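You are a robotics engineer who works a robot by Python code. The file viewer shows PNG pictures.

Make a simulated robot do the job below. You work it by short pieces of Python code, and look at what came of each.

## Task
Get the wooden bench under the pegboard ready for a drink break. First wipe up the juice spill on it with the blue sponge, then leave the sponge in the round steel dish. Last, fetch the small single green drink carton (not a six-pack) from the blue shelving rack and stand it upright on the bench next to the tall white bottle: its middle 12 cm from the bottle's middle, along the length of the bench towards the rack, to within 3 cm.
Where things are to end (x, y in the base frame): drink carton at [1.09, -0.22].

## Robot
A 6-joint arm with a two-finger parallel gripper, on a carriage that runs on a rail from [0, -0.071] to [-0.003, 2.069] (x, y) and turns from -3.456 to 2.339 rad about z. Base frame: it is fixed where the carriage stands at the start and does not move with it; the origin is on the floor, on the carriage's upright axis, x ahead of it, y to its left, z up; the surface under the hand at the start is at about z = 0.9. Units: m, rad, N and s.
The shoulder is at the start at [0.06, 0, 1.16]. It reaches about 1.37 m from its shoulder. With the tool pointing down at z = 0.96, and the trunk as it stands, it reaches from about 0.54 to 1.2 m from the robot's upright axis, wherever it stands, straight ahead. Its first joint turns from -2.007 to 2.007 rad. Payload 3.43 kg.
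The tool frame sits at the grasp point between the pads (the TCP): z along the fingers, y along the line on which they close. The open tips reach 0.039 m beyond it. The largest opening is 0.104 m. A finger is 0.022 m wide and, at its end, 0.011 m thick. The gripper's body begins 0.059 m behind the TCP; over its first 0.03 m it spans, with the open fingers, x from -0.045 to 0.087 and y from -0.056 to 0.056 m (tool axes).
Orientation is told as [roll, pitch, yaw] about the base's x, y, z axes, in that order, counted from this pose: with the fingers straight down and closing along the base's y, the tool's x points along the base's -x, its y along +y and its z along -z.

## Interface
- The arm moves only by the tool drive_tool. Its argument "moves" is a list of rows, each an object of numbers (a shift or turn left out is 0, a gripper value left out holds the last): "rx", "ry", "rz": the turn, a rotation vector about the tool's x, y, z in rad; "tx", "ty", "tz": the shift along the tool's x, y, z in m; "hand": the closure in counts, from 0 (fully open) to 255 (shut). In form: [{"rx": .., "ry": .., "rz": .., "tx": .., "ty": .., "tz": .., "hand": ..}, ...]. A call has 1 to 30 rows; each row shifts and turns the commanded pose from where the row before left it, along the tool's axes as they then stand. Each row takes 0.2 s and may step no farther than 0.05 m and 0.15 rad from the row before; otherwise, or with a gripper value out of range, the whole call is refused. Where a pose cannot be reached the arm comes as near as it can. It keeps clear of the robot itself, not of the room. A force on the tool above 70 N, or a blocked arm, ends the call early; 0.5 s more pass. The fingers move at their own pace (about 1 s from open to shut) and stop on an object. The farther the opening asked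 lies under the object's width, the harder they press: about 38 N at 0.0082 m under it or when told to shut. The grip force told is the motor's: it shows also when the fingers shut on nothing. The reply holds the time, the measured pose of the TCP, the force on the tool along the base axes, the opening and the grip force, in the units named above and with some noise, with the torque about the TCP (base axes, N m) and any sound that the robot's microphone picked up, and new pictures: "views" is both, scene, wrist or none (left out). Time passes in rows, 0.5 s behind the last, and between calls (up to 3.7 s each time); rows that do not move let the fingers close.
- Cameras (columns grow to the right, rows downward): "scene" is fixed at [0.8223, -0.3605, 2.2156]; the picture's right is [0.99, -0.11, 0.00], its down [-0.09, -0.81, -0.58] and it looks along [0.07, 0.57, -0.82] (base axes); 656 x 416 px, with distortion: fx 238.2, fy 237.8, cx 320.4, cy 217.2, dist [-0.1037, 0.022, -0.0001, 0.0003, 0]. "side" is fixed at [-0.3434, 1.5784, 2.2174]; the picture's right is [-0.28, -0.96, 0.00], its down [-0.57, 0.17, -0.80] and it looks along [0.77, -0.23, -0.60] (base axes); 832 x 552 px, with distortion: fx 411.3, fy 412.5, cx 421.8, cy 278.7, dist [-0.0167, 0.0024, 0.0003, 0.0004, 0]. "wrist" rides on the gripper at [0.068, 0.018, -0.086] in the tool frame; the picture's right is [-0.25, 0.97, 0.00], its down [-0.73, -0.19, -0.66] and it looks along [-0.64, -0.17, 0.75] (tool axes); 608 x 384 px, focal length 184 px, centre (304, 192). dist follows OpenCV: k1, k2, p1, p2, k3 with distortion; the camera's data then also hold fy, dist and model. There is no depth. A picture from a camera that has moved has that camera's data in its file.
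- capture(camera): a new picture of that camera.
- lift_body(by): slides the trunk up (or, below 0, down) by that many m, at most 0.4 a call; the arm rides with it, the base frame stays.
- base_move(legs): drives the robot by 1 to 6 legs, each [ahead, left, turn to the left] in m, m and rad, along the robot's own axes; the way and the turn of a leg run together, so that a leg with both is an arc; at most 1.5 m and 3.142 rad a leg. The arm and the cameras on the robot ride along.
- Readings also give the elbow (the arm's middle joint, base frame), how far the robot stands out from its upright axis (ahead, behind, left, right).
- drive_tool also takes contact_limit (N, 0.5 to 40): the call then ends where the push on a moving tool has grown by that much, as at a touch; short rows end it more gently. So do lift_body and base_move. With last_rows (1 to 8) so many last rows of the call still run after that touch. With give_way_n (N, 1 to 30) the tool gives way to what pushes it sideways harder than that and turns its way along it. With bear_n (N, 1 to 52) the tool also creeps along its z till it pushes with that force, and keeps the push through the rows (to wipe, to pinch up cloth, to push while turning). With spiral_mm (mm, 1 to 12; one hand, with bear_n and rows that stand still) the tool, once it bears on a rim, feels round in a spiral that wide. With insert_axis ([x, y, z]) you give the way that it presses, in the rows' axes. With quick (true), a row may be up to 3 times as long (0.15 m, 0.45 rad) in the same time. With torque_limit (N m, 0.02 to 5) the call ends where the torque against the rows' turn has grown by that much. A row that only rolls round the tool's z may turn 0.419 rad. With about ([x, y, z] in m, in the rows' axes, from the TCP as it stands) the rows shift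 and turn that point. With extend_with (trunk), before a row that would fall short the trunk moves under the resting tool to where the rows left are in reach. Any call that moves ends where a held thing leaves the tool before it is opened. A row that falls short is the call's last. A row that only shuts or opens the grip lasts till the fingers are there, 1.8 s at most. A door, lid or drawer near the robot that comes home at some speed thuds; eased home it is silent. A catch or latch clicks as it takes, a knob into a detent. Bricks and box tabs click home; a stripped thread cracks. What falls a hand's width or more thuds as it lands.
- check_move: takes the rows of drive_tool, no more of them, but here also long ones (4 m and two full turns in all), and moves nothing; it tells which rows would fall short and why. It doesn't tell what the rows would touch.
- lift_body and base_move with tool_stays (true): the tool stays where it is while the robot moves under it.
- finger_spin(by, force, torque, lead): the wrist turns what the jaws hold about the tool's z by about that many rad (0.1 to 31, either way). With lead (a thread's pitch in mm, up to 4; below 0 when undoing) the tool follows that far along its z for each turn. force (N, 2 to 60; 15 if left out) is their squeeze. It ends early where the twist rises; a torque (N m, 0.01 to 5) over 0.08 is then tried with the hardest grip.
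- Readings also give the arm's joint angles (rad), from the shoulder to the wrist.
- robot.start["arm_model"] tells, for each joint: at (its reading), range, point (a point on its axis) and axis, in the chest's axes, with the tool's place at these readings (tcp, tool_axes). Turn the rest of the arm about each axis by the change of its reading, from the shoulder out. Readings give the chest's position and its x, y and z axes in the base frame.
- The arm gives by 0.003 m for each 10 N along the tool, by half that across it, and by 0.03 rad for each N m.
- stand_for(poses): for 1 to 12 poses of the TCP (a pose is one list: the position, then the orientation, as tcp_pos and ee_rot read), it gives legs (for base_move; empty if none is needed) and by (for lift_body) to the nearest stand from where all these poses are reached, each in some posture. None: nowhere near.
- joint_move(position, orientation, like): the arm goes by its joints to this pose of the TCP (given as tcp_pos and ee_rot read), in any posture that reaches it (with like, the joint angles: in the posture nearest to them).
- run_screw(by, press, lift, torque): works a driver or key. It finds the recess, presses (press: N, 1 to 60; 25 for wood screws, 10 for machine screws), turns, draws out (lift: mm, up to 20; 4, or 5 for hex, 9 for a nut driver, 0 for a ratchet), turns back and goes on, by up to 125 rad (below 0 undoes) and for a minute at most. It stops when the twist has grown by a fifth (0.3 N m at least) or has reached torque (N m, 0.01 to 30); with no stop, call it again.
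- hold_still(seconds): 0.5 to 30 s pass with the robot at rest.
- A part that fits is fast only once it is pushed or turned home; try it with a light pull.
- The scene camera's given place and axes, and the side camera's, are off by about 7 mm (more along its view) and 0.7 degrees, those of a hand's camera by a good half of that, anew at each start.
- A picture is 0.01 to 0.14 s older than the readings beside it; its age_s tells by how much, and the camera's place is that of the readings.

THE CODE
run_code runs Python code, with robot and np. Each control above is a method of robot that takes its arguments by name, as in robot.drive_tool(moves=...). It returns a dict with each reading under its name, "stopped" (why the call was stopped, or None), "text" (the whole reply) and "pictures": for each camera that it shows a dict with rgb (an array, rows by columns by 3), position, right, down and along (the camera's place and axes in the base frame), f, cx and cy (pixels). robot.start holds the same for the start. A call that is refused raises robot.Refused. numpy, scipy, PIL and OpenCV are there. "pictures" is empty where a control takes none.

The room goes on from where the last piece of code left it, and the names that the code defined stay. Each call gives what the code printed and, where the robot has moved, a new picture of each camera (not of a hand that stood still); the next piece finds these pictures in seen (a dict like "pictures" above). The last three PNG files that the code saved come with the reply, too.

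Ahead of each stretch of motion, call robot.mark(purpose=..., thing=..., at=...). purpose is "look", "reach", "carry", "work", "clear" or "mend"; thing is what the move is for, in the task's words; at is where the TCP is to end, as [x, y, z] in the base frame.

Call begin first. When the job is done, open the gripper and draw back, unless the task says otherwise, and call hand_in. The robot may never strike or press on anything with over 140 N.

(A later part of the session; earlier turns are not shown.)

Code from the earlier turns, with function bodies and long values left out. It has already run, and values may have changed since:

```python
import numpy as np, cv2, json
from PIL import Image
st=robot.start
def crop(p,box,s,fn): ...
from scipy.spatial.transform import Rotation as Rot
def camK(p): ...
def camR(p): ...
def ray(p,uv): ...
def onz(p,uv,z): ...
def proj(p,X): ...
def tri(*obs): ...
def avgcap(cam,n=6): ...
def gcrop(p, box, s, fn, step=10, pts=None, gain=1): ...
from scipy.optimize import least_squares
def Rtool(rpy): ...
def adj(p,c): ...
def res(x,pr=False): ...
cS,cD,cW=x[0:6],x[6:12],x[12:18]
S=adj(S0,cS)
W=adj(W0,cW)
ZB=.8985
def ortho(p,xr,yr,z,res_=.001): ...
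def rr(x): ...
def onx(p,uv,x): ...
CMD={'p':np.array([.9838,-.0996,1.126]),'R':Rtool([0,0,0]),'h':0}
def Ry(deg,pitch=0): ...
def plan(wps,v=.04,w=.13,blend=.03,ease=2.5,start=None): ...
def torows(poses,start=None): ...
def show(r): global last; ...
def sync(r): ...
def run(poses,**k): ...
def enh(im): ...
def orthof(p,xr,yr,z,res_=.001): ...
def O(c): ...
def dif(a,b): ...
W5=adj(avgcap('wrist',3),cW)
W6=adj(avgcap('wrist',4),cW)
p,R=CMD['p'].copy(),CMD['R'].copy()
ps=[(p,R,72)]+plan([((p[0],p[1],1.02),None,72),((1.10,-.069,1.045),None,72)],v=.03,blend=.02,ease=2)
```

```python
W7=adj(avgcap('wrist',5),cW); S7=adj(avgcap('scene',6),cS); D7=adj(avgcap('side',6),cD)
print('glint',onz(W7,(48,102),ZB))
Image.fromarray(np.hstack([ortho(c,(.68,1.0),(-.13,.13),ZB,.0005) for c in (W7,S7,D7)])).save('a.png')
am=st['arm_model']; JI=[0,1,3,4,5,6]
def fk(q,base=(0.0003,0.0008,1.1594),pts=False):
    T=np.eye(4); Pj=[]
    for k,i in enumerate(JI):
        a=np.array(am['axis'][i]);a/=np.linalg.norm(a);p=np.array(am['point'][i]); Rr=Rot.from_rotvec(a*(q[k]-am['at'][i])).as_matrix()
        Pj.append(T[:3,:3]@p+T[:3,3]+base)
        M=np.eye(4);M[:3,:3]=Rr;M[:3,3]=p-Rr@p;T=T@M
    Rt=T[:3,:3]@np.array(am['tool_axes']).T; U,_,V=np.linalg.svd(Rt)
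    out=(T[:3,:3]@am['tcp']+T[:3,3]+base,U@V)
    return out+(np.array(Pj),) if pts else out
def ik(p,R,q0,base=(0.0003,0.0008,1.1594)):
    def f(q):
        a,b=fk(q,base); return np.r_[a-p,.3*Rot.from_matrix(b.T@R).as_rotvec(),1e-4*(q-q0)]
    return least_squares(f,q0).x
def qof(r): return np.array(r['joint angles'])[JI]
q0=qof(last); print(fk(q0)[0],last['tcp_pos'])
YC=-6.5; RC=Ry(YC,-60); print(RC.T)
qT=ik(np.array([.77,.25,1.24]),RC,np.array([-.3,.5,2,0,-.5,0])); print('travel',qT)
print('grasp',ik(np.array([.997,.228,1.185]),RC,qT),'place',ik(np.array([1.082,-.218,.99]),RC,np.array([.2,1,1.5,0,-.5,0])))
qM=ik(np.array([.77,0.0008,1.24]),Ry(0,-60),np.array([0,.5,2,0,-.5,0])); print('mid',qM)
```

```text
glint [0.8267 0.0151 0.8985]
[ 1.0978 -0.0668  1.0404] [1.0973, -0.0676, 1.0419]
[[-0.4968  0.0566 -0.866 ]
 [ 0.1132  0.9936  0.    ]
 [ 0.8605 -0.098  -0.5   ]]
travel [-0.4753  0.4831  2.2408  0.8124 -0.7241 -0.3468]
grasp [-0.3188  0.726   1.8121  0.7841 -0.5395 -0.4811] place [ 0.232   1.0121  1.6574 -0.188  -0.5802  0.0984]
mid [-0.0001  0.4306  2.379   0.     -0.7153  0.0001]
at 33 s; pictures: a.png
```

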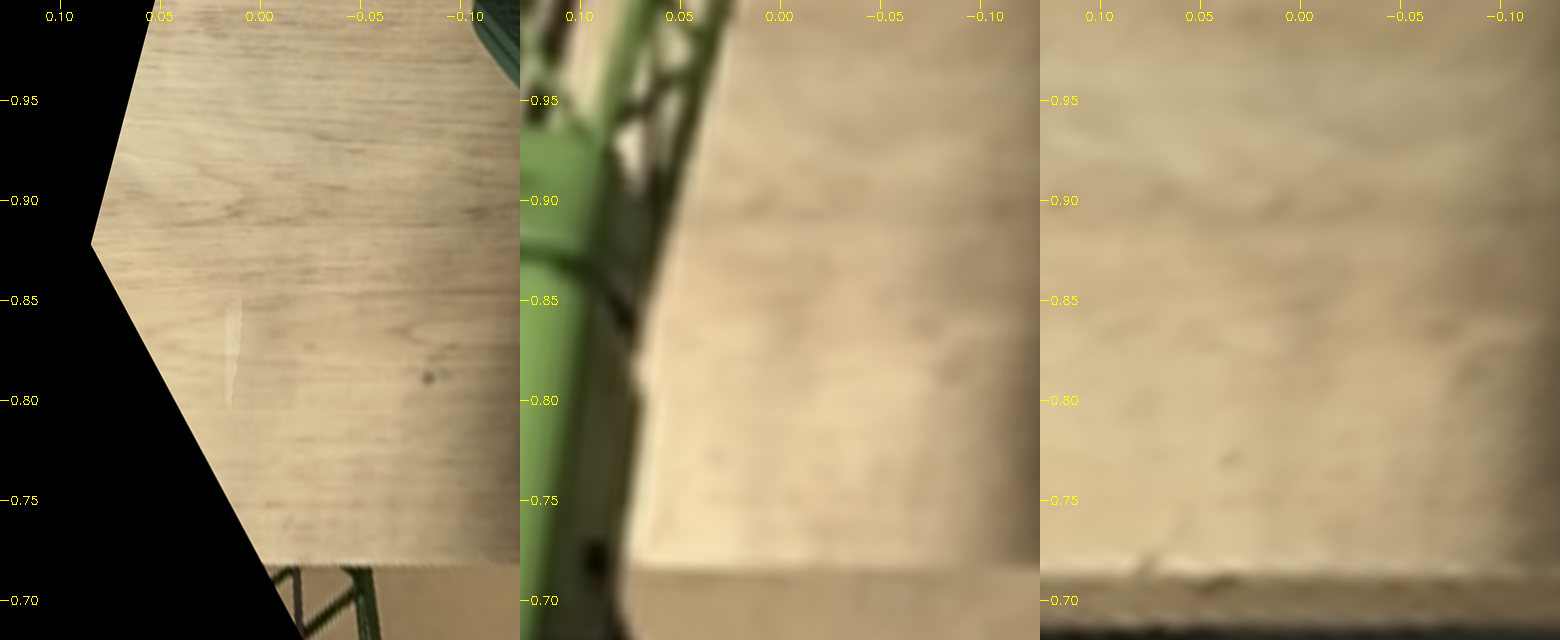

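```python
def sm(t): t=np.clip(t,0,1); return t*t*(3-2*t)
def jpath(u):
    q=q0+(qT-q0)*u
    q[3]=q0[3]+(qT[3]-q0[3])*np.clip((u-.62)/.38,0,1)**1.6
    q[5]=(q0[5]+q0[3])+((qT[5]+qT[3])-(q0[5]+q0[3]))*u-q[3]
    return q
us=np.linspace(0,1,201); F=[fk(jpath(u)) for u in us]
d=np.r_[0,np.cumsum([max(np.linalg.norm(F[i+1][0]-F[i][0])/.045,Rot.from_matrix(F[i][1].T@F[i+1][1]).magnitude()/.13,np.abs(jpath(us[i+1])-jpath(us[i])).max()/.17) for i in range(200)])]
T=d[-1]; n=int(np.ceil(T+2.5)); tt=np.linspace(0,n,n*20+1); vel=np.minimum(1,np.minimum(tt,n-tt)/2.5); ss=np.r_[0,np.cumsum((vel[1:]+vel[:-1])/2)]; ss*=T/ss[-1]
ps=[]
for s_ in ss[20::20]:
    u=np.interp(s_,d,us); p,R=fk(jpath(u)); ps.append((p,R,72)); print(round(u,2),p,jpath(u).round(2))
chk=robot.check_move(moves=torows(ps))['text']; print(len(ps),chk)
if chk.startswith('every row'):
    robot.mark(purpose='reach',thing='green drink carton',at=[.997,2.297,1.185])
    r=run(ps)
    if not r['stopped'] and np.linalg.norm(np.array(r['tcp_pos'])-CMD['p'])<.015:
        r=robot.base_move(legs=[[0,1.5,0],[0,.555,0]]); show(r)
```

```text
0.01 [ 1.0976 -0.0597  1.0418] [0.06 1.05 1.09 0.   0.99 1.49]
0.05 [ 1.0963 -0.0384  1.0463] [0.04 1.03 1.13 0.   0.92 1.45]
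0.11 [ 1.0923 -0.0049  1.0542] [0.01 0.99 1.2  0.   0.82 1.39]
0.17 [1.0855 0.0301 1.0634] [-0.03  0.96  1.27  0.    0.71  1.32]
0.24 [1.0759 0.0646 1.0737] [-0.06  0.92  1.35  0.    0.6   1.26]
0.3 [1.0635 0.0984 1.0849] [-0.1   0.88  1.42  0.    0.49  1.19]
0.36 [1.0483 0.1314 1.097 ] [-0.13  0.85  1.5   0.    0.38  1.12]
0.43 [1.0303 0.1632 1.1101] [-0.17  0.81  1.57  0.    0.27  1.06]
0.49 [1.0095 0.1938 1.1241] [-0.2   0.77  1.65  0.    0.16  0.99]
0.56 [0.9858 0.2228 1.139 ] [-0.24  0.74  1.72  0.    0.04  0.92]
0.62 [0.9593 0.2502 1.1547] [-0.27  0.7   1.8   0.01 -0.07  0.85]
0.69 [0.9303 0.2738 1.1714] [-0.31  0.66  1.88  0.06 -0.18  0.73]
0.75 [0.902  0.2889 1.1874] [-0.34  0.63  1.95  0.15 -0.29  0.57]
0.8 [0.8774 0.2948 1.2008] [-0.37  0.6   2.01  0.26 -0.38  0.41]
0.85 [0.8548 0.2939 1.212 ] [-0.39  0.57  2.07  0.37 -0.47  0.25]
0.89 [0.8328 0.2877 1.2215] [-0.42  0.54  2.12  0.48 -0.54  0.09]
0.93 [0.8107 0.277  1.2294] [-0.44  0.52  2.16  0.6  -0.61 -0.07]
0.97 [0.7891 0.2635 1.2356] [-0.46  0.5   2.21  0.72 -0.67 -0.22]
0.99 [0.7748 0.2535 1.239 ] [-0.47  0.49  2.23  0.79 -0.71 -0.32]
1.0 [0.77 0.25 1.24] [-0.48  0.48  2.24  0.81 -0.72 -0.35]
20 would fall short: row 15, 16, 17, 18, 19, 20 (row 15: the arm would meet the robot's body; short by 0.025 m and 0.105 rad; no clear posture reaches the last pose from here; it does with the tool turned by [0.227, 0.349, 0.314] rad about the base axes; with extend_with the robot looks for a place from which the rows are in reach)
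at 33 s; pictures: scene, wrist, side
```

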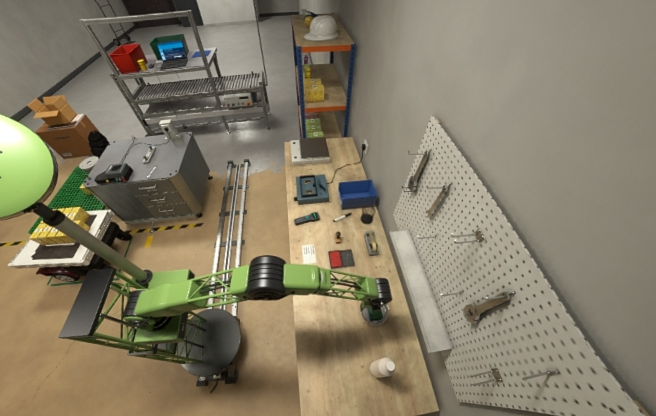

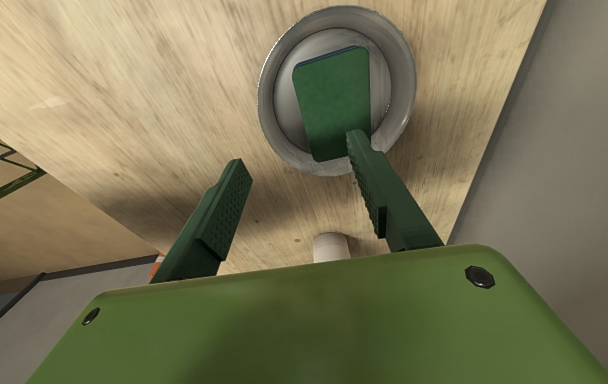

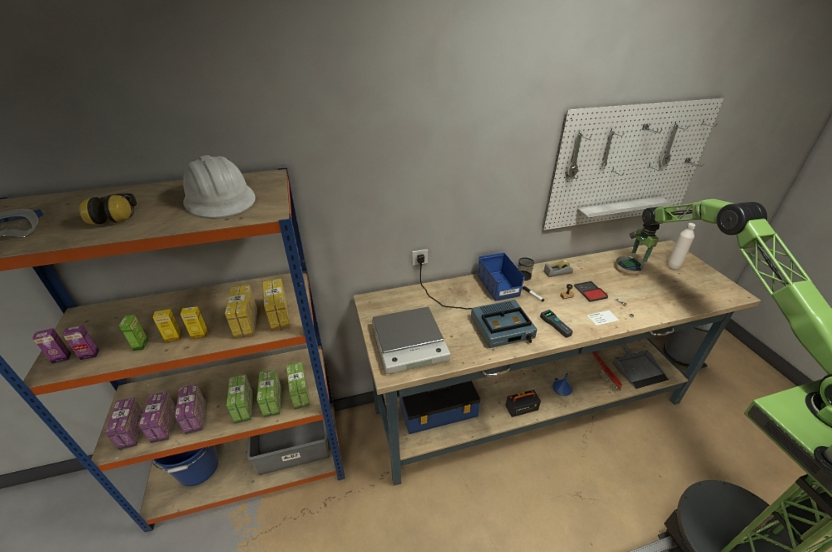

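```python
def jposes(qa,qb,h,u0=None,v=.045,w=.13):
    if u0 is None: u0=np.clip((qa[4]+.07)/(qa[4]-qb[4]),0,.9) if qa[4]*qb[4]<0 else 0
    def jp(u):
        q=qa+(qb-qa)*u
        if u0>0:
            q[3]=qa[3]+(qb[3]-qa[3])*np.clip((u-u0)/(1-u0),0,1)**1.6
            q[5]=(qa[5]+qa[3])+((qb[5]+qb[3])-(qa[5]+qa[3]))*u-q[3]
        return q
    us=np.linspace(0,1,101); F=[fk(jp(u)) for u in us]
    d=np.r_[0,np.cumsum([max(np.linalg.norm(F[i+1][0]-F[i][0])/v,Rot.from_matrix(F[i][1].T@F[i+1][1]).magnitude()/w,np.abs(jp(us[i+1])-jp(us[i])).max()/.17) for i in range(100)])]
    T=d[-1]; n=int(np.ceil(T+2.5)); tt=np.linspace(0,n,n*20+1); vel=np.minimum(1,np.minimum(tt,n-tt)/2.5); ss=np.r_[0,np.cumsum((vel[1:]+vel[:-1])/2)]; ss*=T/ss[-1]
    Q=[jp(np.interp(s_,d,us)) for s_ in ss[20::20]]
    return [(*fk(q),h) for q in Q],Q
import re
for p,yaw,pit in [((.78,0,1.24),0,60),((.78,0,1.24),-6.5,60),((.78,.12,1.24),-6.5,60),((.78,-.15,1.24),-6.5,60),((.78,0,1.24),0,45),((.78,0,1.24),0,30),((.78,.25,1.24),-6.5,30),((.997,.228,1.185),-6.5,60),((.88,.24,1.22),-6.5,60),((1.082,-.218,.99),-6.5,60)]:
    qb=ik(np.array(p,float),Ry(yaw,-pit),np.array([0,.5,2,0,-.5 if pit>35 else .3,0]))
    ps,Q=jposes(q0,qb,72); t=robot.check_move(moves=torows(ps))['text']
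    m=re.search(r'\(row (\d+)',t); print(p,yaw,pit,qb.round(2),t[:400], Q[int(m.group(1))-1].round(2) if m else '')
```

```text
(0.78, 0, 1.24) 0 60 [ 0.    0.44  2.36 -0.   -0.7   0.  ] every row is in reach 
(0.78, 0, 1.24) -6.5 60 [-0.04  0.44  2.36  0.2  -0.71 -0.08] every row is in reach 
(0.78, 0.12, 1.24) -6.5 60 [-0.26  0.45  2.32  0.5  -0.71 -0.2 ] every row is in reach 
(0.78, -0.15, 1.24) -6.5 60 [ 0.24  0.45  2.32 -0.17 -0.68  0.07] every row is in reach 
(0.78, 0, 1.24) 0 45 [ 0.    0.4   2.25 -0.   -0.3   0.  ] every row is in reach 
(0.78, 0, 1.24) 0 30 [ 0.    0.4   2.13  0.01  0.08 -0.01] every row is in reach 
(0.78, 0.25, 1.24) -6.5 30 [-0.4   0.46  2.02 -0.9   0.32  1.34] would fall short: row 13, 14, 15 (row 13: the arm would meet the robot's body; short by 0.011 m and 0.035 rad; no clear posture reaches the last pose from here; it does with the tool turned by [0.175, 0.157, 0.087] rad about the base axes; with extend_with the robot looks for a place from which the rows are in reach) [-0.38  0.49  1.96 -0.85  0.36  1.35]
(0.997, 0.228, 1.185) -6.5 60 [-0.32  0.73  1.81  0.78 -0.54 -0.48] every row is in reach 
(0.88, 0.24, 1.22) -6.5 60 [-0.39  0.59  2.04  0.78 -0.63 -0.41] would fall short: row 18, 19, 20 (row 18: the arm would meet the robot's body; short by 0.014 m and 0.07 rad; no clear posture reaches the last pose from here; it does with the tool turned by [0.035, 0.262, 0.0] rad about the base axes; with extend_with the robot looks for a place from which the rows are in reach) [-0.38  0.6   2.02  0.68 -0.59 -0.28]
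(1.082, -0.218, 0.99) -6.5 60 [ 0.23  1.01  1.66 -0.19 -0.58  0.1 ] every row is in reach
at 33 s; pictures: scene, wrist, side
```

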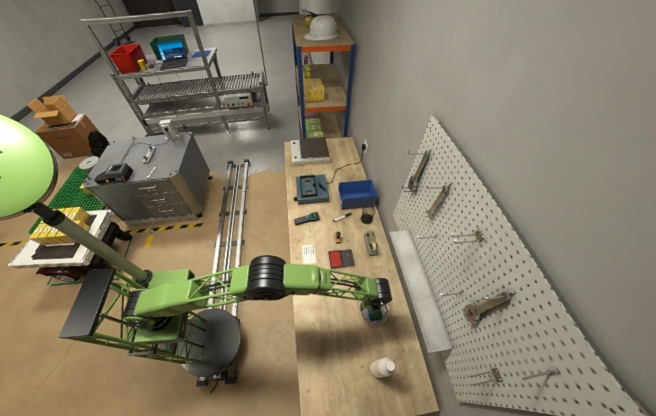

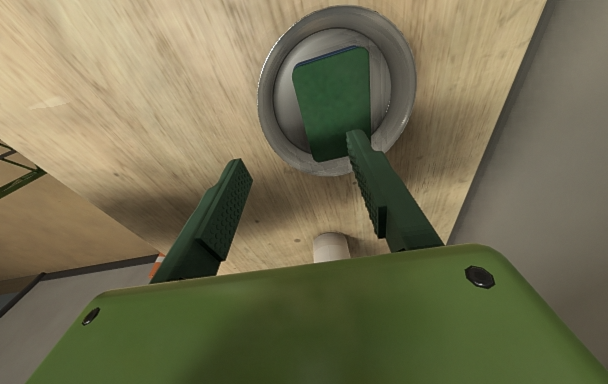

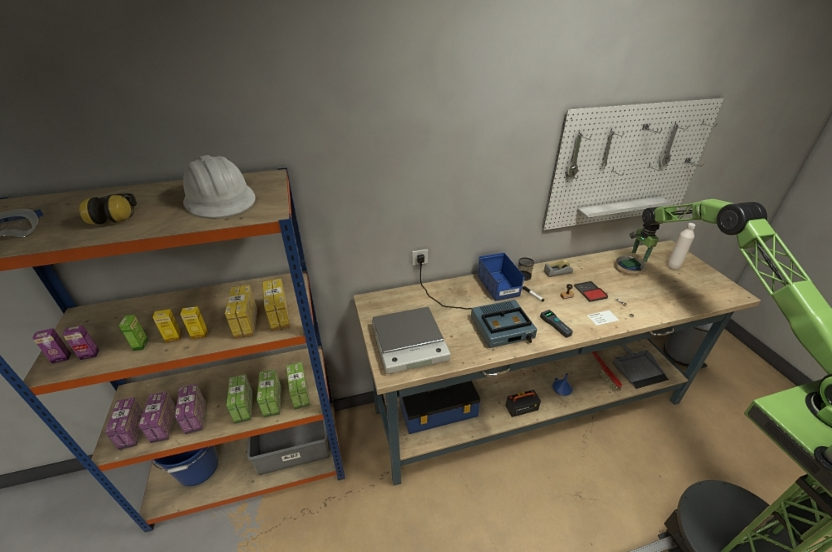

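```python
gcrop(S7,(0,60,300,400),4,'a.png',step=20,gain=1.3,pts=proj(S7,[[xx,y,z] for y in np.arange(0,2.5,.25) for xx,z in((-.4,0),(0,0))]))
TH=.25; Rz=Rot.from_euler('z',-TH).as_matrix()
pT=Rz@np.array([.755,.258,1.235]); RT=Rz@RC
qT=ik(pT,RT,np.array([-.2,.5,2,.5,-.5,0])); ps,Q=jposes(q0,qT,72)
print(pT,qT,len(ps),robot.check_move(moves=torows(ps))['text'])
print(np.array([p[0] for p in ps]))
```

```text
[0.7954 0.0632 1.235 ] [-0.2249  0.4786  2.2749  0.7884 -0.7446 -0.3149] 18 every row is in reach
[[ 1.0971 -0.0623  1.0419]
 [ 1.0946 -0.0488  1.0469]
 [ 1.0888 -0.0275  1.0557]
 [ 1.08   -0.0054  1.0663]
 [ 1.0685  0.0163  1.0783]
 [ 1.0541  0.0375  1.0915]
 [ 1.0369  0.058   1.1061]
 [ 1.0168  0.0776  1.1219]
 [ 0.9936  0.0962  1.1389]
 [ 0.9675  0.1131  1.1571]
 [ 0.9402  0.123   1.1752]
 [ 0.9158  0.1241  1.1902]
 [ 0.8923  0.1187  1.2029]
 [ 0.8685  0.1083  1.2136]
 [ 0.8434  0.0941  1.2227]
 [ 0.8177  0.0778  1.2299]
 [ 0.801   0.0669  1.2338]
 [ 0.7954  0.0632  1.235 ]]
at 33 s; pictures: scene, wrist, side, a.png
```

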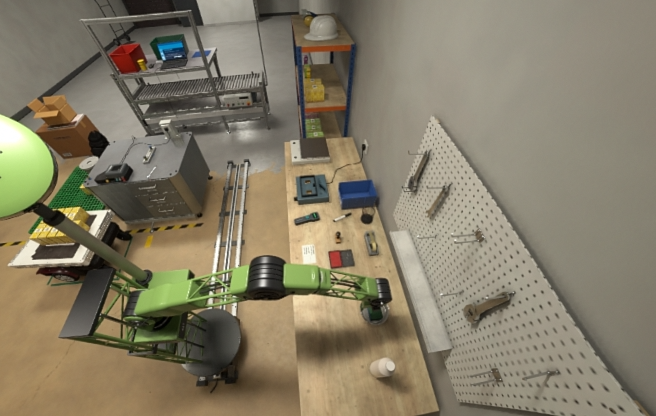

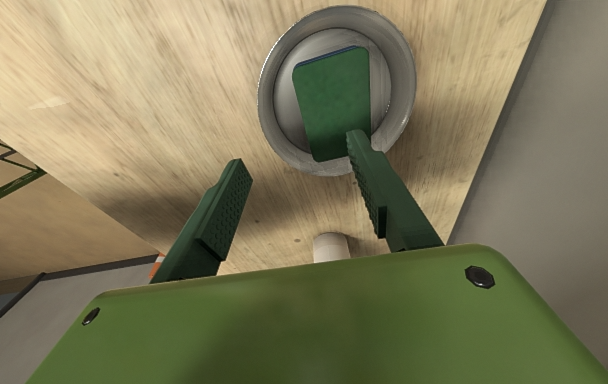

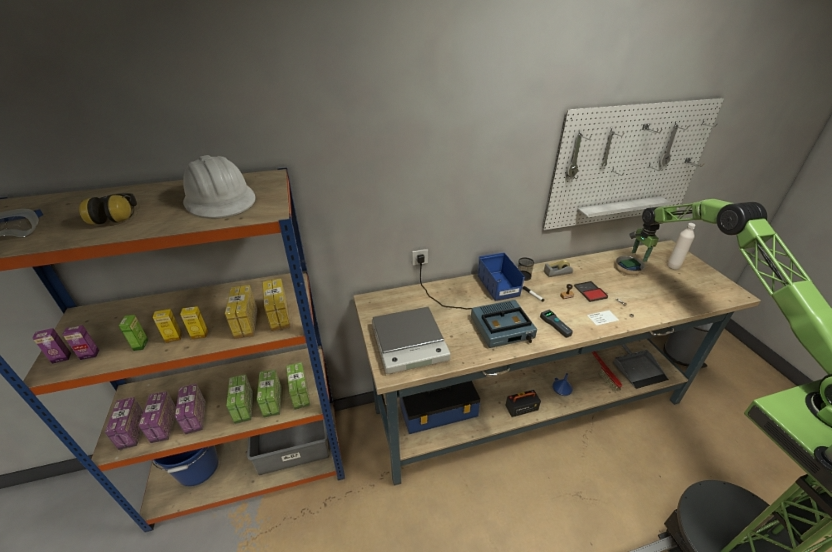

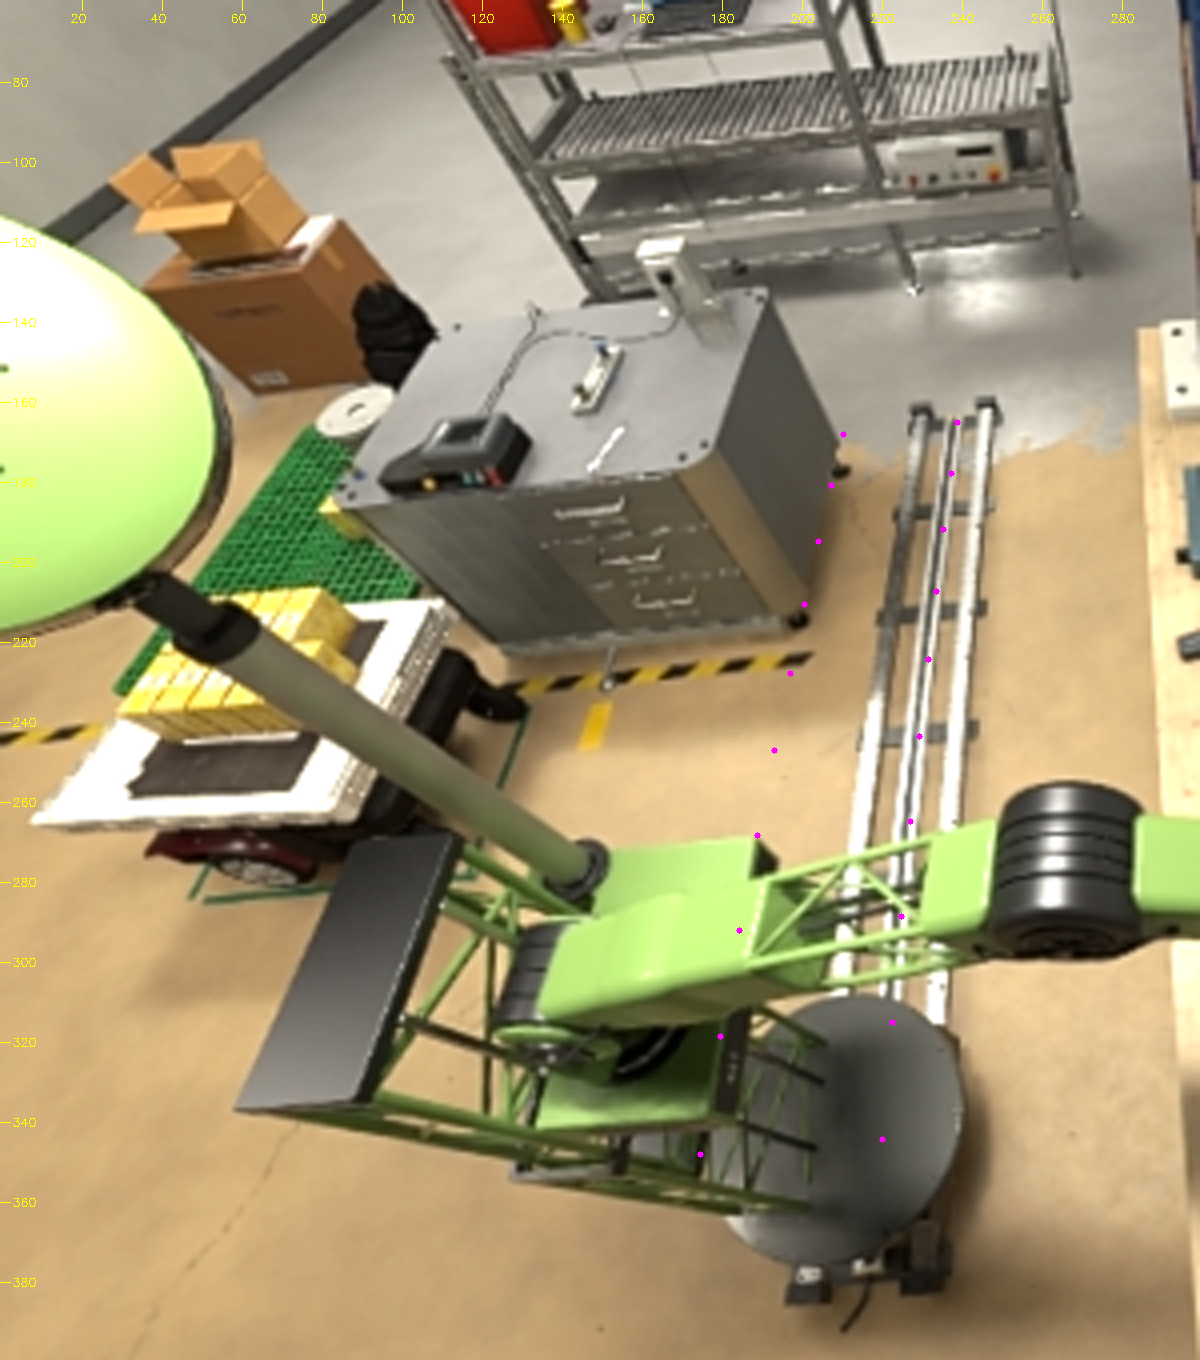

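```python
for z in (1.2,1.3,1.4,1.5): print(z,[onz(S7,u,z)[:2] for u in [(58.5,336.5),(91,335),(115,268),(89,268)]])
for z in (.15,.2,.25): print(z,onz(S7,(186,363),z),onz(S7,(201,361),z),onz(S7,(239.5,338),z),onz(S7,(215,308.5),z),onz(S7,(205,375.5),z))
print('plate',tri((S7,(188,269)),(D7,(752,401))))
print('cabinet wheels',onz(S7,(198.5,215.5),0),onz(S7,(209.5,177.5),0))
for z in (.7,.8,.9): print(z,onz(S7,(178,173),z),onz(S7,(191,132),z))
```

```text
1.2 [array([-0.2556, -0.1107]), array([-0.1124, -0.1164]), array([-0.1152,  0.1883]), array([-0.2577,  0.2012])]
1.3 [array([-0.1482, -0.1346]), array([-0.0194, -0.1398]), array([-0.0218,  0.1346]), array([-0.1502,  0.1462])]
1.4 [array([-0.0409, -0.1586]), array([ 0.0737, -0.1631]), array([0.0715, 0.081 ]), array([-0.0427,  0.0913])]
1.5 [array([ 0.0664, -0.1825]), array([ 0.1668, -0.1865]), array([0.1649, 0.0273]), array([0.0649, 0.0363])]
0.15 [-0.2049 -0.1393  0.15  ] [-0.086  -0.1334  0.15  ] [0.2108 0.012  0.15  ] [-0.0152  0.2704  0.15  ] [-0.0429 -0.237   0.15  ]
0.2 [-0.1798 -0.1444  0.2   ] [-0.0639 -0.1387  0.2   ] [0.2257 0.0031 0.2   ] [0.0052 0.2553 0.2   ] [-0.0218 -0.2398  0.2   ]
0.25 [-0.1548 -0.1496  0.25  ] [-0.0418 -0.144   0.25  ] [ 0.2406 -0.0057  0.25  ] [0.0257 0.2402 0.25  ] [-0.0008 -0.2425  0.25  ]
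plate (array([0.178 , 0.226 , 1.0455]), [0.0021, 0.0021])
cabinet wheels [-0.4142  1.4279  0.    ] [-0.3815  2.0598  0.    ]
0.7 [-0.3218  1.4031  0.7   ] [-0.3417  2.0707  0.7   ]
0.8 [-0.2457  1.2866  0.8   ] [-0.2643  1.9099  0.8   ]
0.9 [-0.1696  1.1701  0.9   ] [-0.1869  1.749   0.9   ]
at 33 s; pictures: none, as the robot has not moved
```

```python
def arcleg(L,h0,dh):
    d=Rot.from_euler('z',-h0).as_matrix()[:2,:2]@np.array([-.0014*L,L])
    if abs(dh)>1e-6:
        V=np.array([[np.sin(dh),-(1-np.cos(dh))],[1-np.cos(dh),np.sin(dh)]])/dh; d=np.linalg.solve(V,d)
    return [float(d[0]),float(d[1]),float(dh)]
robot.mark(purpose='reach',thing='green drink carton',at=[.997,2.297,1.185])
r=run(ps)
if not r['stopped'] and np.linalg.norm(np.array(r['tcp_pos'])-CMD['p'])<.015:
    legs=[arcleg(1.3,0,TH),arcleg(.755,TH,0)]; print(legs)
    r=robot.base_move(legs=legs); show(r); sync(r)
```

```text
clock: 37.6
tcp_pos: [0.7934, 0.0637, 1.2321]
ee_rot: [-0.01, -1.046, -0.36]
ft_force: [-0.3, -0.3, -0.3]
moment: [-0.01, -0.03, 0.0]
width: 0.075
finger_force: 0.1
joint angles: [-0.23, 0.485, 0.0, 2.278, 0.798, -0.756, -0.316]
elbow: [0.413, 0.0824, 1.7473]
joints allow a turn about the tool's z of: [3.316, -2.618]
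trunk travel left (down, up): [-0.775, 0.215]
robot x, y, heading: [-0.0004, 0.0039, -0.0]
stands out: [0.843, 0.29, 2.299, 0.301]
chest position: [0.0003, 0.0008, 1.1594]
chest axes: [[1.0, 0.0, 0.0], [0.0, 1.0, 0.0], [0.0, 0.0, 1.0]]
cmd [0.7954 0.0632 1.235 ] err [-0.002   0.0005 -0.0029]
[[0.16068948905551553, 1.2934496032033893, 0.25], [0.18576584880741664, 0.7317903843764688, 0.0]]
clock: 48.2
tcp_pos: [0.7576, 2.2961, 1.2317]
ee_rot: [-0.005, -1.048, -0.137]
ft_force: [-0.1, -0.4, 0.5]
moment: [0.0, 0.0, 0.02]
width: 0.075
finger_force: 0.0
joint angles: [-0.232, 0.485, 0.0, 2.276, 0.801, -0.754, -0.318]
elbow: [0.3813, 2.2295, 1.7484]
trunk travel left (down, up): [-0.775, 0.215]
robot x, y, heading: [-0.0009, 2.0591, 0.228]
stands out: [0.844, 0.657, 0.397, 2.326]
chest position: [-0.0024, 2.0543, 1.1604]
chest axes: [[0.9745, 0.2245, 0.0003], [-0.2245, 0.9745, 0.0002], [-0.0002, -0.0002, 1.0]]
at 48 s; pictures: scene, wrist, side
```

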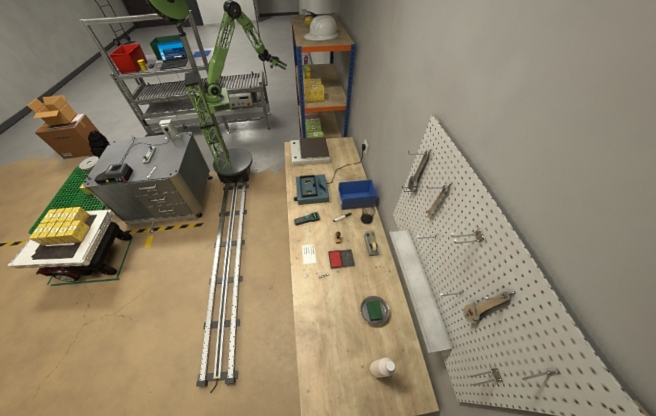

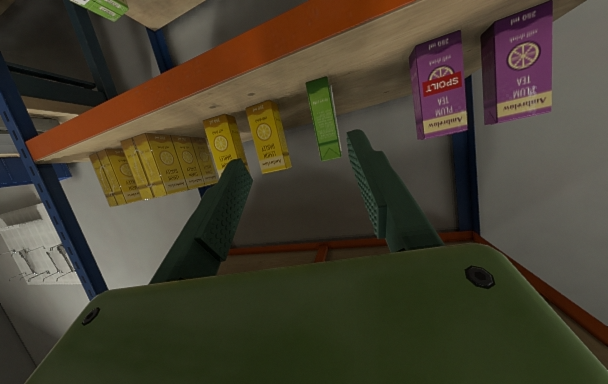

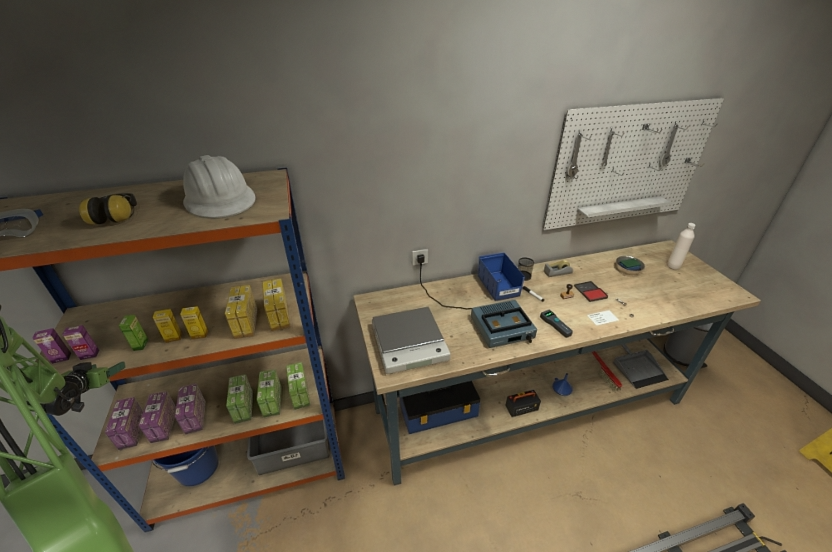

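```python
W8=adj(avgcap('wrist',6),cW); D8=adj(avgcap('side',6),cD)
gcrop(W8,(280,60,380,175),9,'a.png',gain=1.8)
Image.fromarray(np.clip(cv2.resize(W8['rgb'][::-1,::-1][150:384],None,fx=2.4,fy=2.4,interpolation=cv2.INTER_CUBIC)*1.6,0,255).astype(np.uint8)).save('b.png')
gcrop(D8,(105,305,160,358),18,'c.png',gain=1.6,step=5)
```

```text
at 48 s; pictures: a.png, b.png, c.png
```

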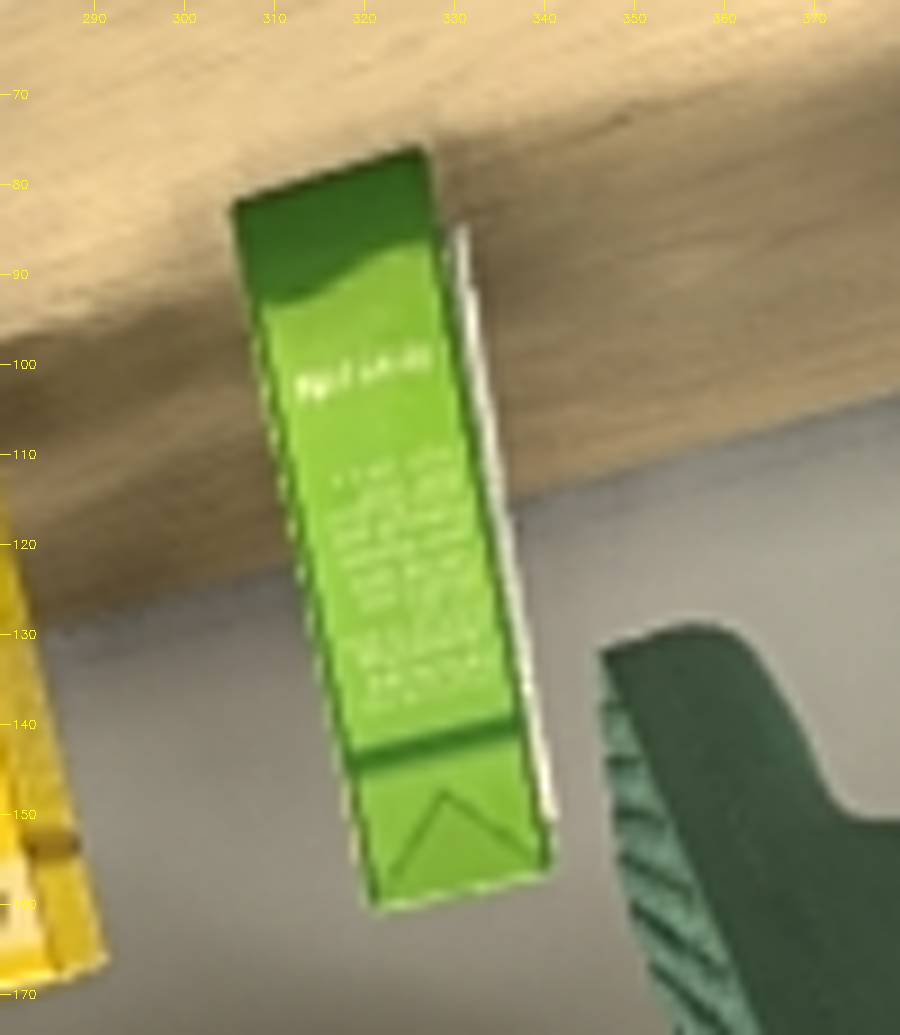

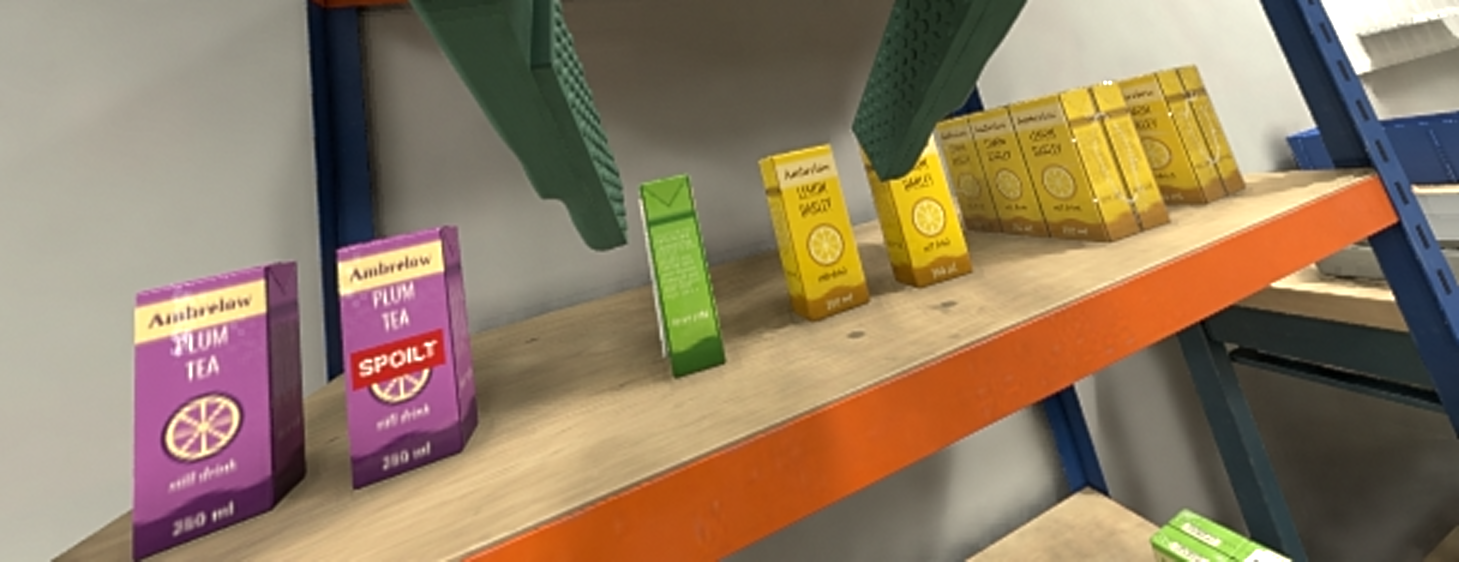

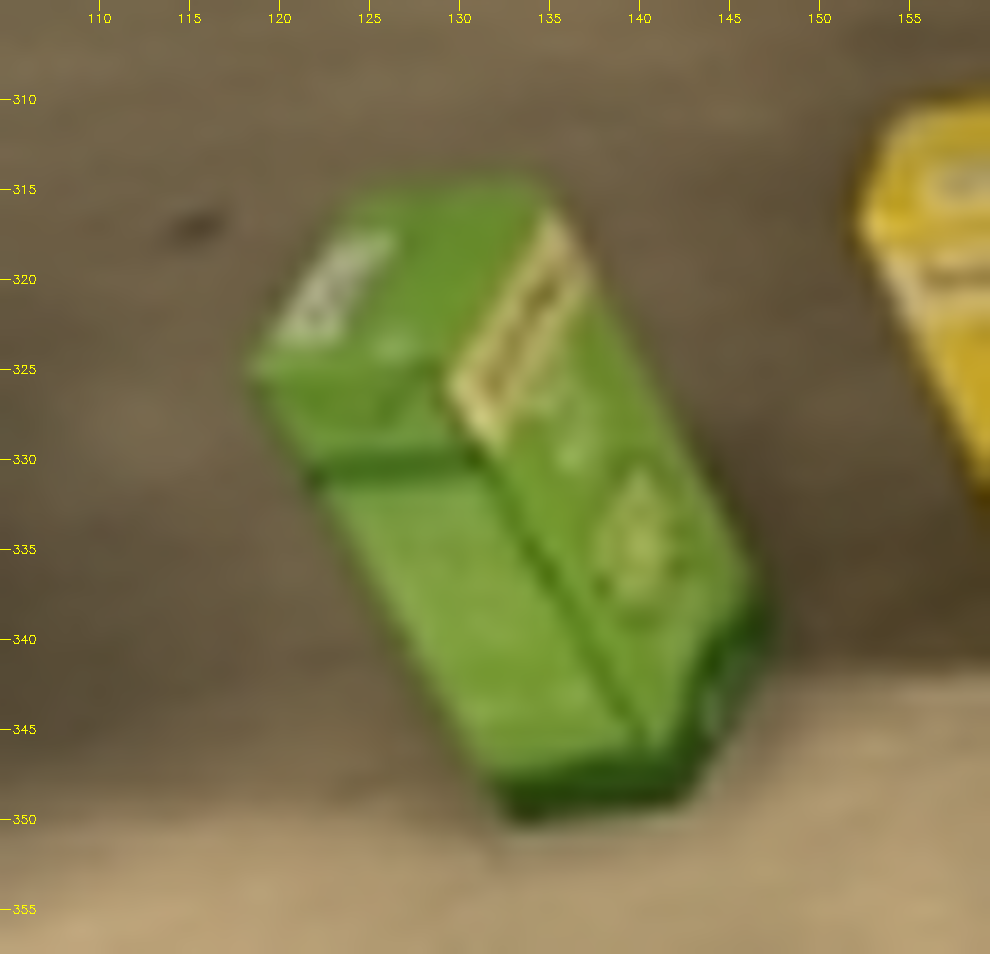

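```python
def corner(b,sx,sy,sz):
    c,s=np.cos(b[3]),np.sin(b[3]); lx,ly=sx*b[4]/2,sy*b[5]/2
    return np.array([b[0]+c*lx-s*ly,b[1]+s*lx+c*ly,b[2]+sz*b[6]])
oW=[((-1,-1,0),(305.2,82)),((-1,1,0),(326.8,75.4)),((-1,-1,1),(320.6,161)),((-1,1,1),(340.6,156.8))]
oD=[((-1,1,0),(132.7,350.4)),((-1,-1,0),(142.6,349.3)),((1,-1,0),(147.7,339.8)),((-1,1,1),(118.2,324.8)),((-1,-1,1),(128.5,324.5)),((1,-1,1),(134.2,314.2)),((1,1,1),(124,315))]
def f(b): return np.r_[np.concatenate([proj(W8,corner(b,*k))[0]-u for k,u in oW]+[proj(D8,corner(b,*k)+b[7:10])[0]-u for k,u in oD]),b[7:10]/.003]
s=least_squares(f,[1.005,2.296,1.093,-.11,.053,.036,.128,0,0,0]); B=s.x; print(B,np.degrees(B[3]),s.fun.round(1))
print('shelf edge',[onx(W8,u,.887) for u in [(28,143),(305,2)]])
```

```text
[ 0.9974  2.2897  1.1027 -0.1285  0.052   0.0342  0.126  -0.0007 -0.
 -0.0007] -7.361890744521597 [-0.3 -0.1 -0.4  0.   0.2  0.1  0.5 -0.1  0.1 -0.3 -0.1 -0.2  0.  -0.5
 -0.1  0.3 -0.1 -0.4 -0.   0.3  0.2  0.4 -0.2 -0.  -0.2]
shelf edge [array([0.887 , 1.7008, 1.0653]), array([0.887 , 2.3086, 1.0592])]
at 48 s; pictures: none, as the robot has not moved
```

```python
YC=-7.4; RC=Ry(YC,-60); hd=np.array([np.cos(np.radians(YC)),np.sin(np.radians(YC)),0])
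G=np.array([B[0],B[1],1.191])-.008*hd; PRE=G-.085*hd+[0,0,.018]
ps=plan([(PRE,RC,72)],v=.035,ease=2)
chk=robot.check_move(moves=torows(ps+plan([(G,RC,72)],start=dict(p=PRE,R=RC,h=72))))['text']; print(G,PRE,chk)
if chk.startswith('every'):
    robot.mark(purpose='reach',thing='green drink carton',at=list(map(float,G)))
    r=run(ps)
    W9=adj(avgcap('wrist',4),cW)
    gcrop(W9,(240,30,390,230),5,'a.png',gain=1.6,pts=proj(W9,[corner(B,*k) for k,u in oW]))
```

```text
[0.9894 2.2907 1.191 ] [0.9051 2.3016 1.209 ] every row is in reach
clock: 50.1
tcp_pos: [0.9043, 2.3012, 1.2077]
ee_rot: [-0.01, -1.045, -0.13]
ft_force: [0.0, -0.3, -0.7]
moment: [0.02, -0.02, 0.02]
width: 0.075
finger_force: 0.1
joint angles: [-0.145, 0.628, 0.0, 1.988, 0.81, -0.623, -0.438]
elbow: [0.4672, 2.2291, 1.6922]
joints allow a turn about the tool's z of: [3.316, -2.443]
trunk travel left (down, up): [-0.775, 0.215]
robot x, y, heading: [-0.0008, 2.0594, 0.228]
stands out: [0.99, 0.658, 0.397, 2.326]
chest position: [-0.0021, 2.0548, 1.1598]
chest axes: [[0.9744, 0.2246, 0.0], [-0.2246, 0.9744, 0.0], [0.0, 0.0, 1.0]]
cmd [0.9051 2.3016 1.209 ] err [-0.0008 -0.0004 -0.0013]
at 50 s; pictures: scene, wrist, side, a.png
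```

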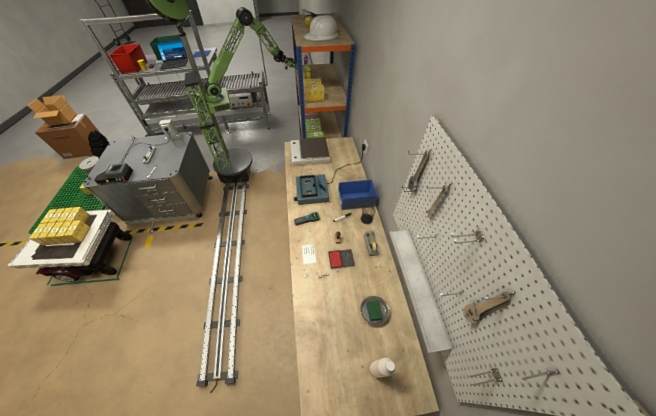

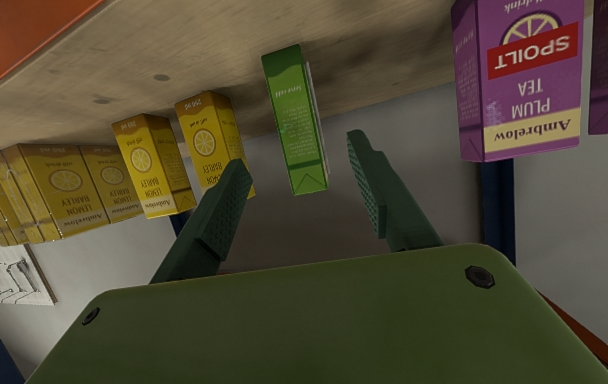

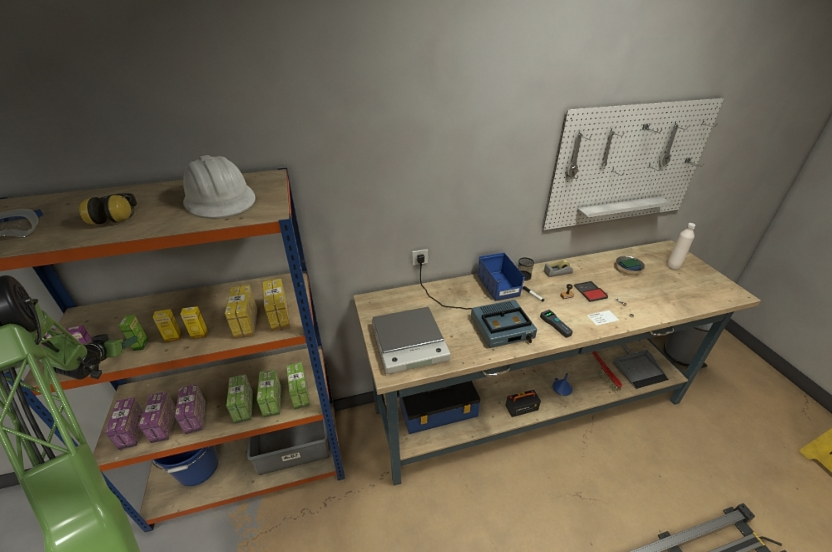

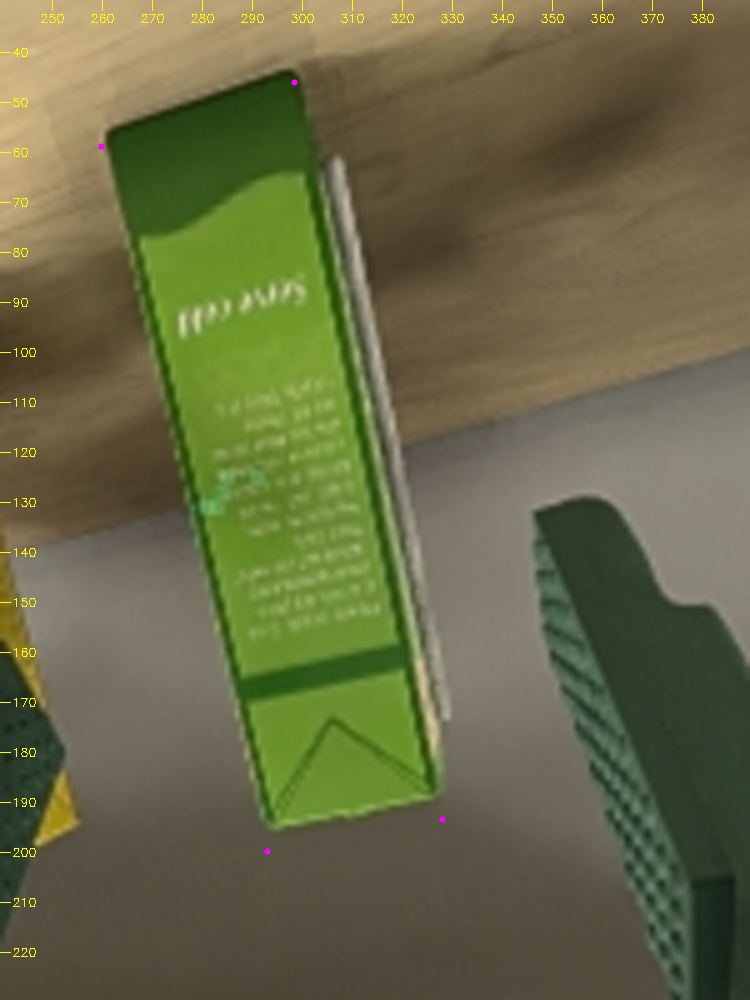

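```python
G=G+[0,.0005,-.001]
robot.mark(purpose='reach',thing='green drink carton',at=list(map(float,G)))
ps=plan([(G,RC,90)],v=.025,ease=2); ps+=[(G,RC,184)]
r=run(ps)
```

```text
clock: 52.3
tcp_pos: [0.989, 2.291, 1.1901]
ee_rot: [-0.009, -1.041, -0.124]
ft_force: [-0.4, -0.7, 0.9]
moment: [0.01, 0.03, -0.01]
width: 0.04
finger_force: 38.0
joint angles: [-0.093, 0.717, 0.0, 1.817, 0.826, -0.543, -0.511]
elbow: [0.5196, 2.2227, 1.6474]
joints allow a turn about the tool's z of: [3.491, -2.443]
trunk travel left (down, up): [-0.775, 0.215]
robot x, y, heading: [-0.0008, 2.0594, 0.228]
stands out: [1.057, 0.657, 0.397, 2.326]
chest position: [-0.0022, 2.0548, 1.1598]
chest axes: [[0.9745, 0.2245, 0.0], [-0.2245, 0.9745, 0.0], [0.0, 0.0, 1.0]]
cmd [0.9894 2.2912 1.19  ] err [-0.0004 -0.0002  0.0001]
at 52 s; pictures: scene, wrist, side
```

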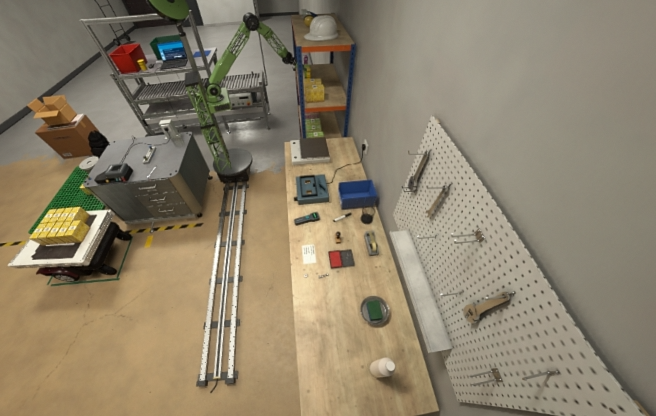

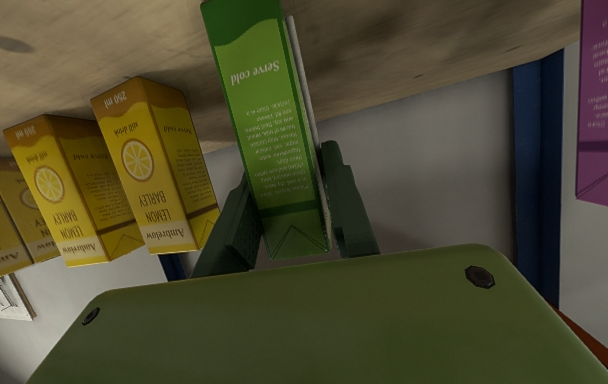

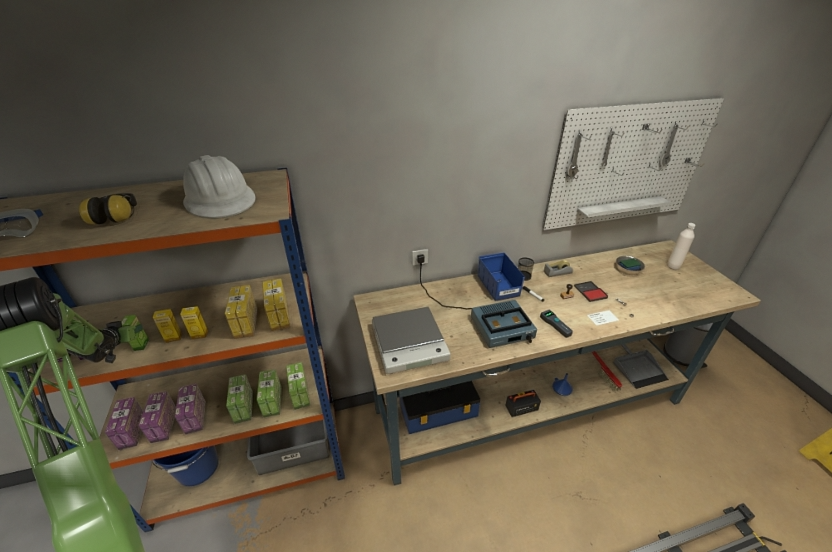

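```python
robot.mark(purpose='carry',thing='green drink carton',at=[1.083,-.218,.989])
h0=.2265; bp=np.array([-.0022,2.0548,0])
OUT=bp+np.array([.775*np.cos(h0),.775*np.sin(h0),1.23]); RO=Ry(np.degrees(h0),-60)
CMD['h']=171
ps=[(G,RC,171)]+plan([(G+[0,0,.03]-.005*hd,RC,171),(G+[0,0,.04]-.08*hd,RC,171),(OUT,RO,171)],v=.035,blend=.02,ease=2.5)
chk=robot.check_move(moves=torows(ps))['text']; print(len(ps),OUT,chk)
if chk.startswith('every'):
    r=run(ps)
```

```text
12 [0.753  2.2288 1.23  ] every row is in reach
clock: 55.2
tcp_pos: [0.7516, 2.2285, 1.2287]
ee_rot: [-0.001, -1.044, 0.226]
ft_force: [0.2, -0.9, -2.1]
moment: [0.01, 0.04, 0.04]
width: 0.04
finger_force: 23.4
joint angles: [0.0, 0.45, 0.0, 2.377, 0.0, -0.73, -0.002]
elbow: [0.3902, 2.1469, 1.7631]
joints allow a turn about the tool's z of: [2.967, -2.967]
trunk travel left (down, up): [-0.775, 0.215]
robot x, y, heading: [-0.0008, 2.0594, 0.228]
stands out: [0.804, 0.657, 0.397, 2.326]
chest position: [-0.002, 2.0548, 1.1598]
chest axes: [[0.9745, 0.2246, -0.0002], [-0.2246, 0.9745, 0.0001], [0.0002, 0.0, 1.0]]
cmd [0.753  2.2288 1.23  ] err [-0.0014 -0.0003 -0.0013]
at 55 s; pictures: scene, wrist, side
```

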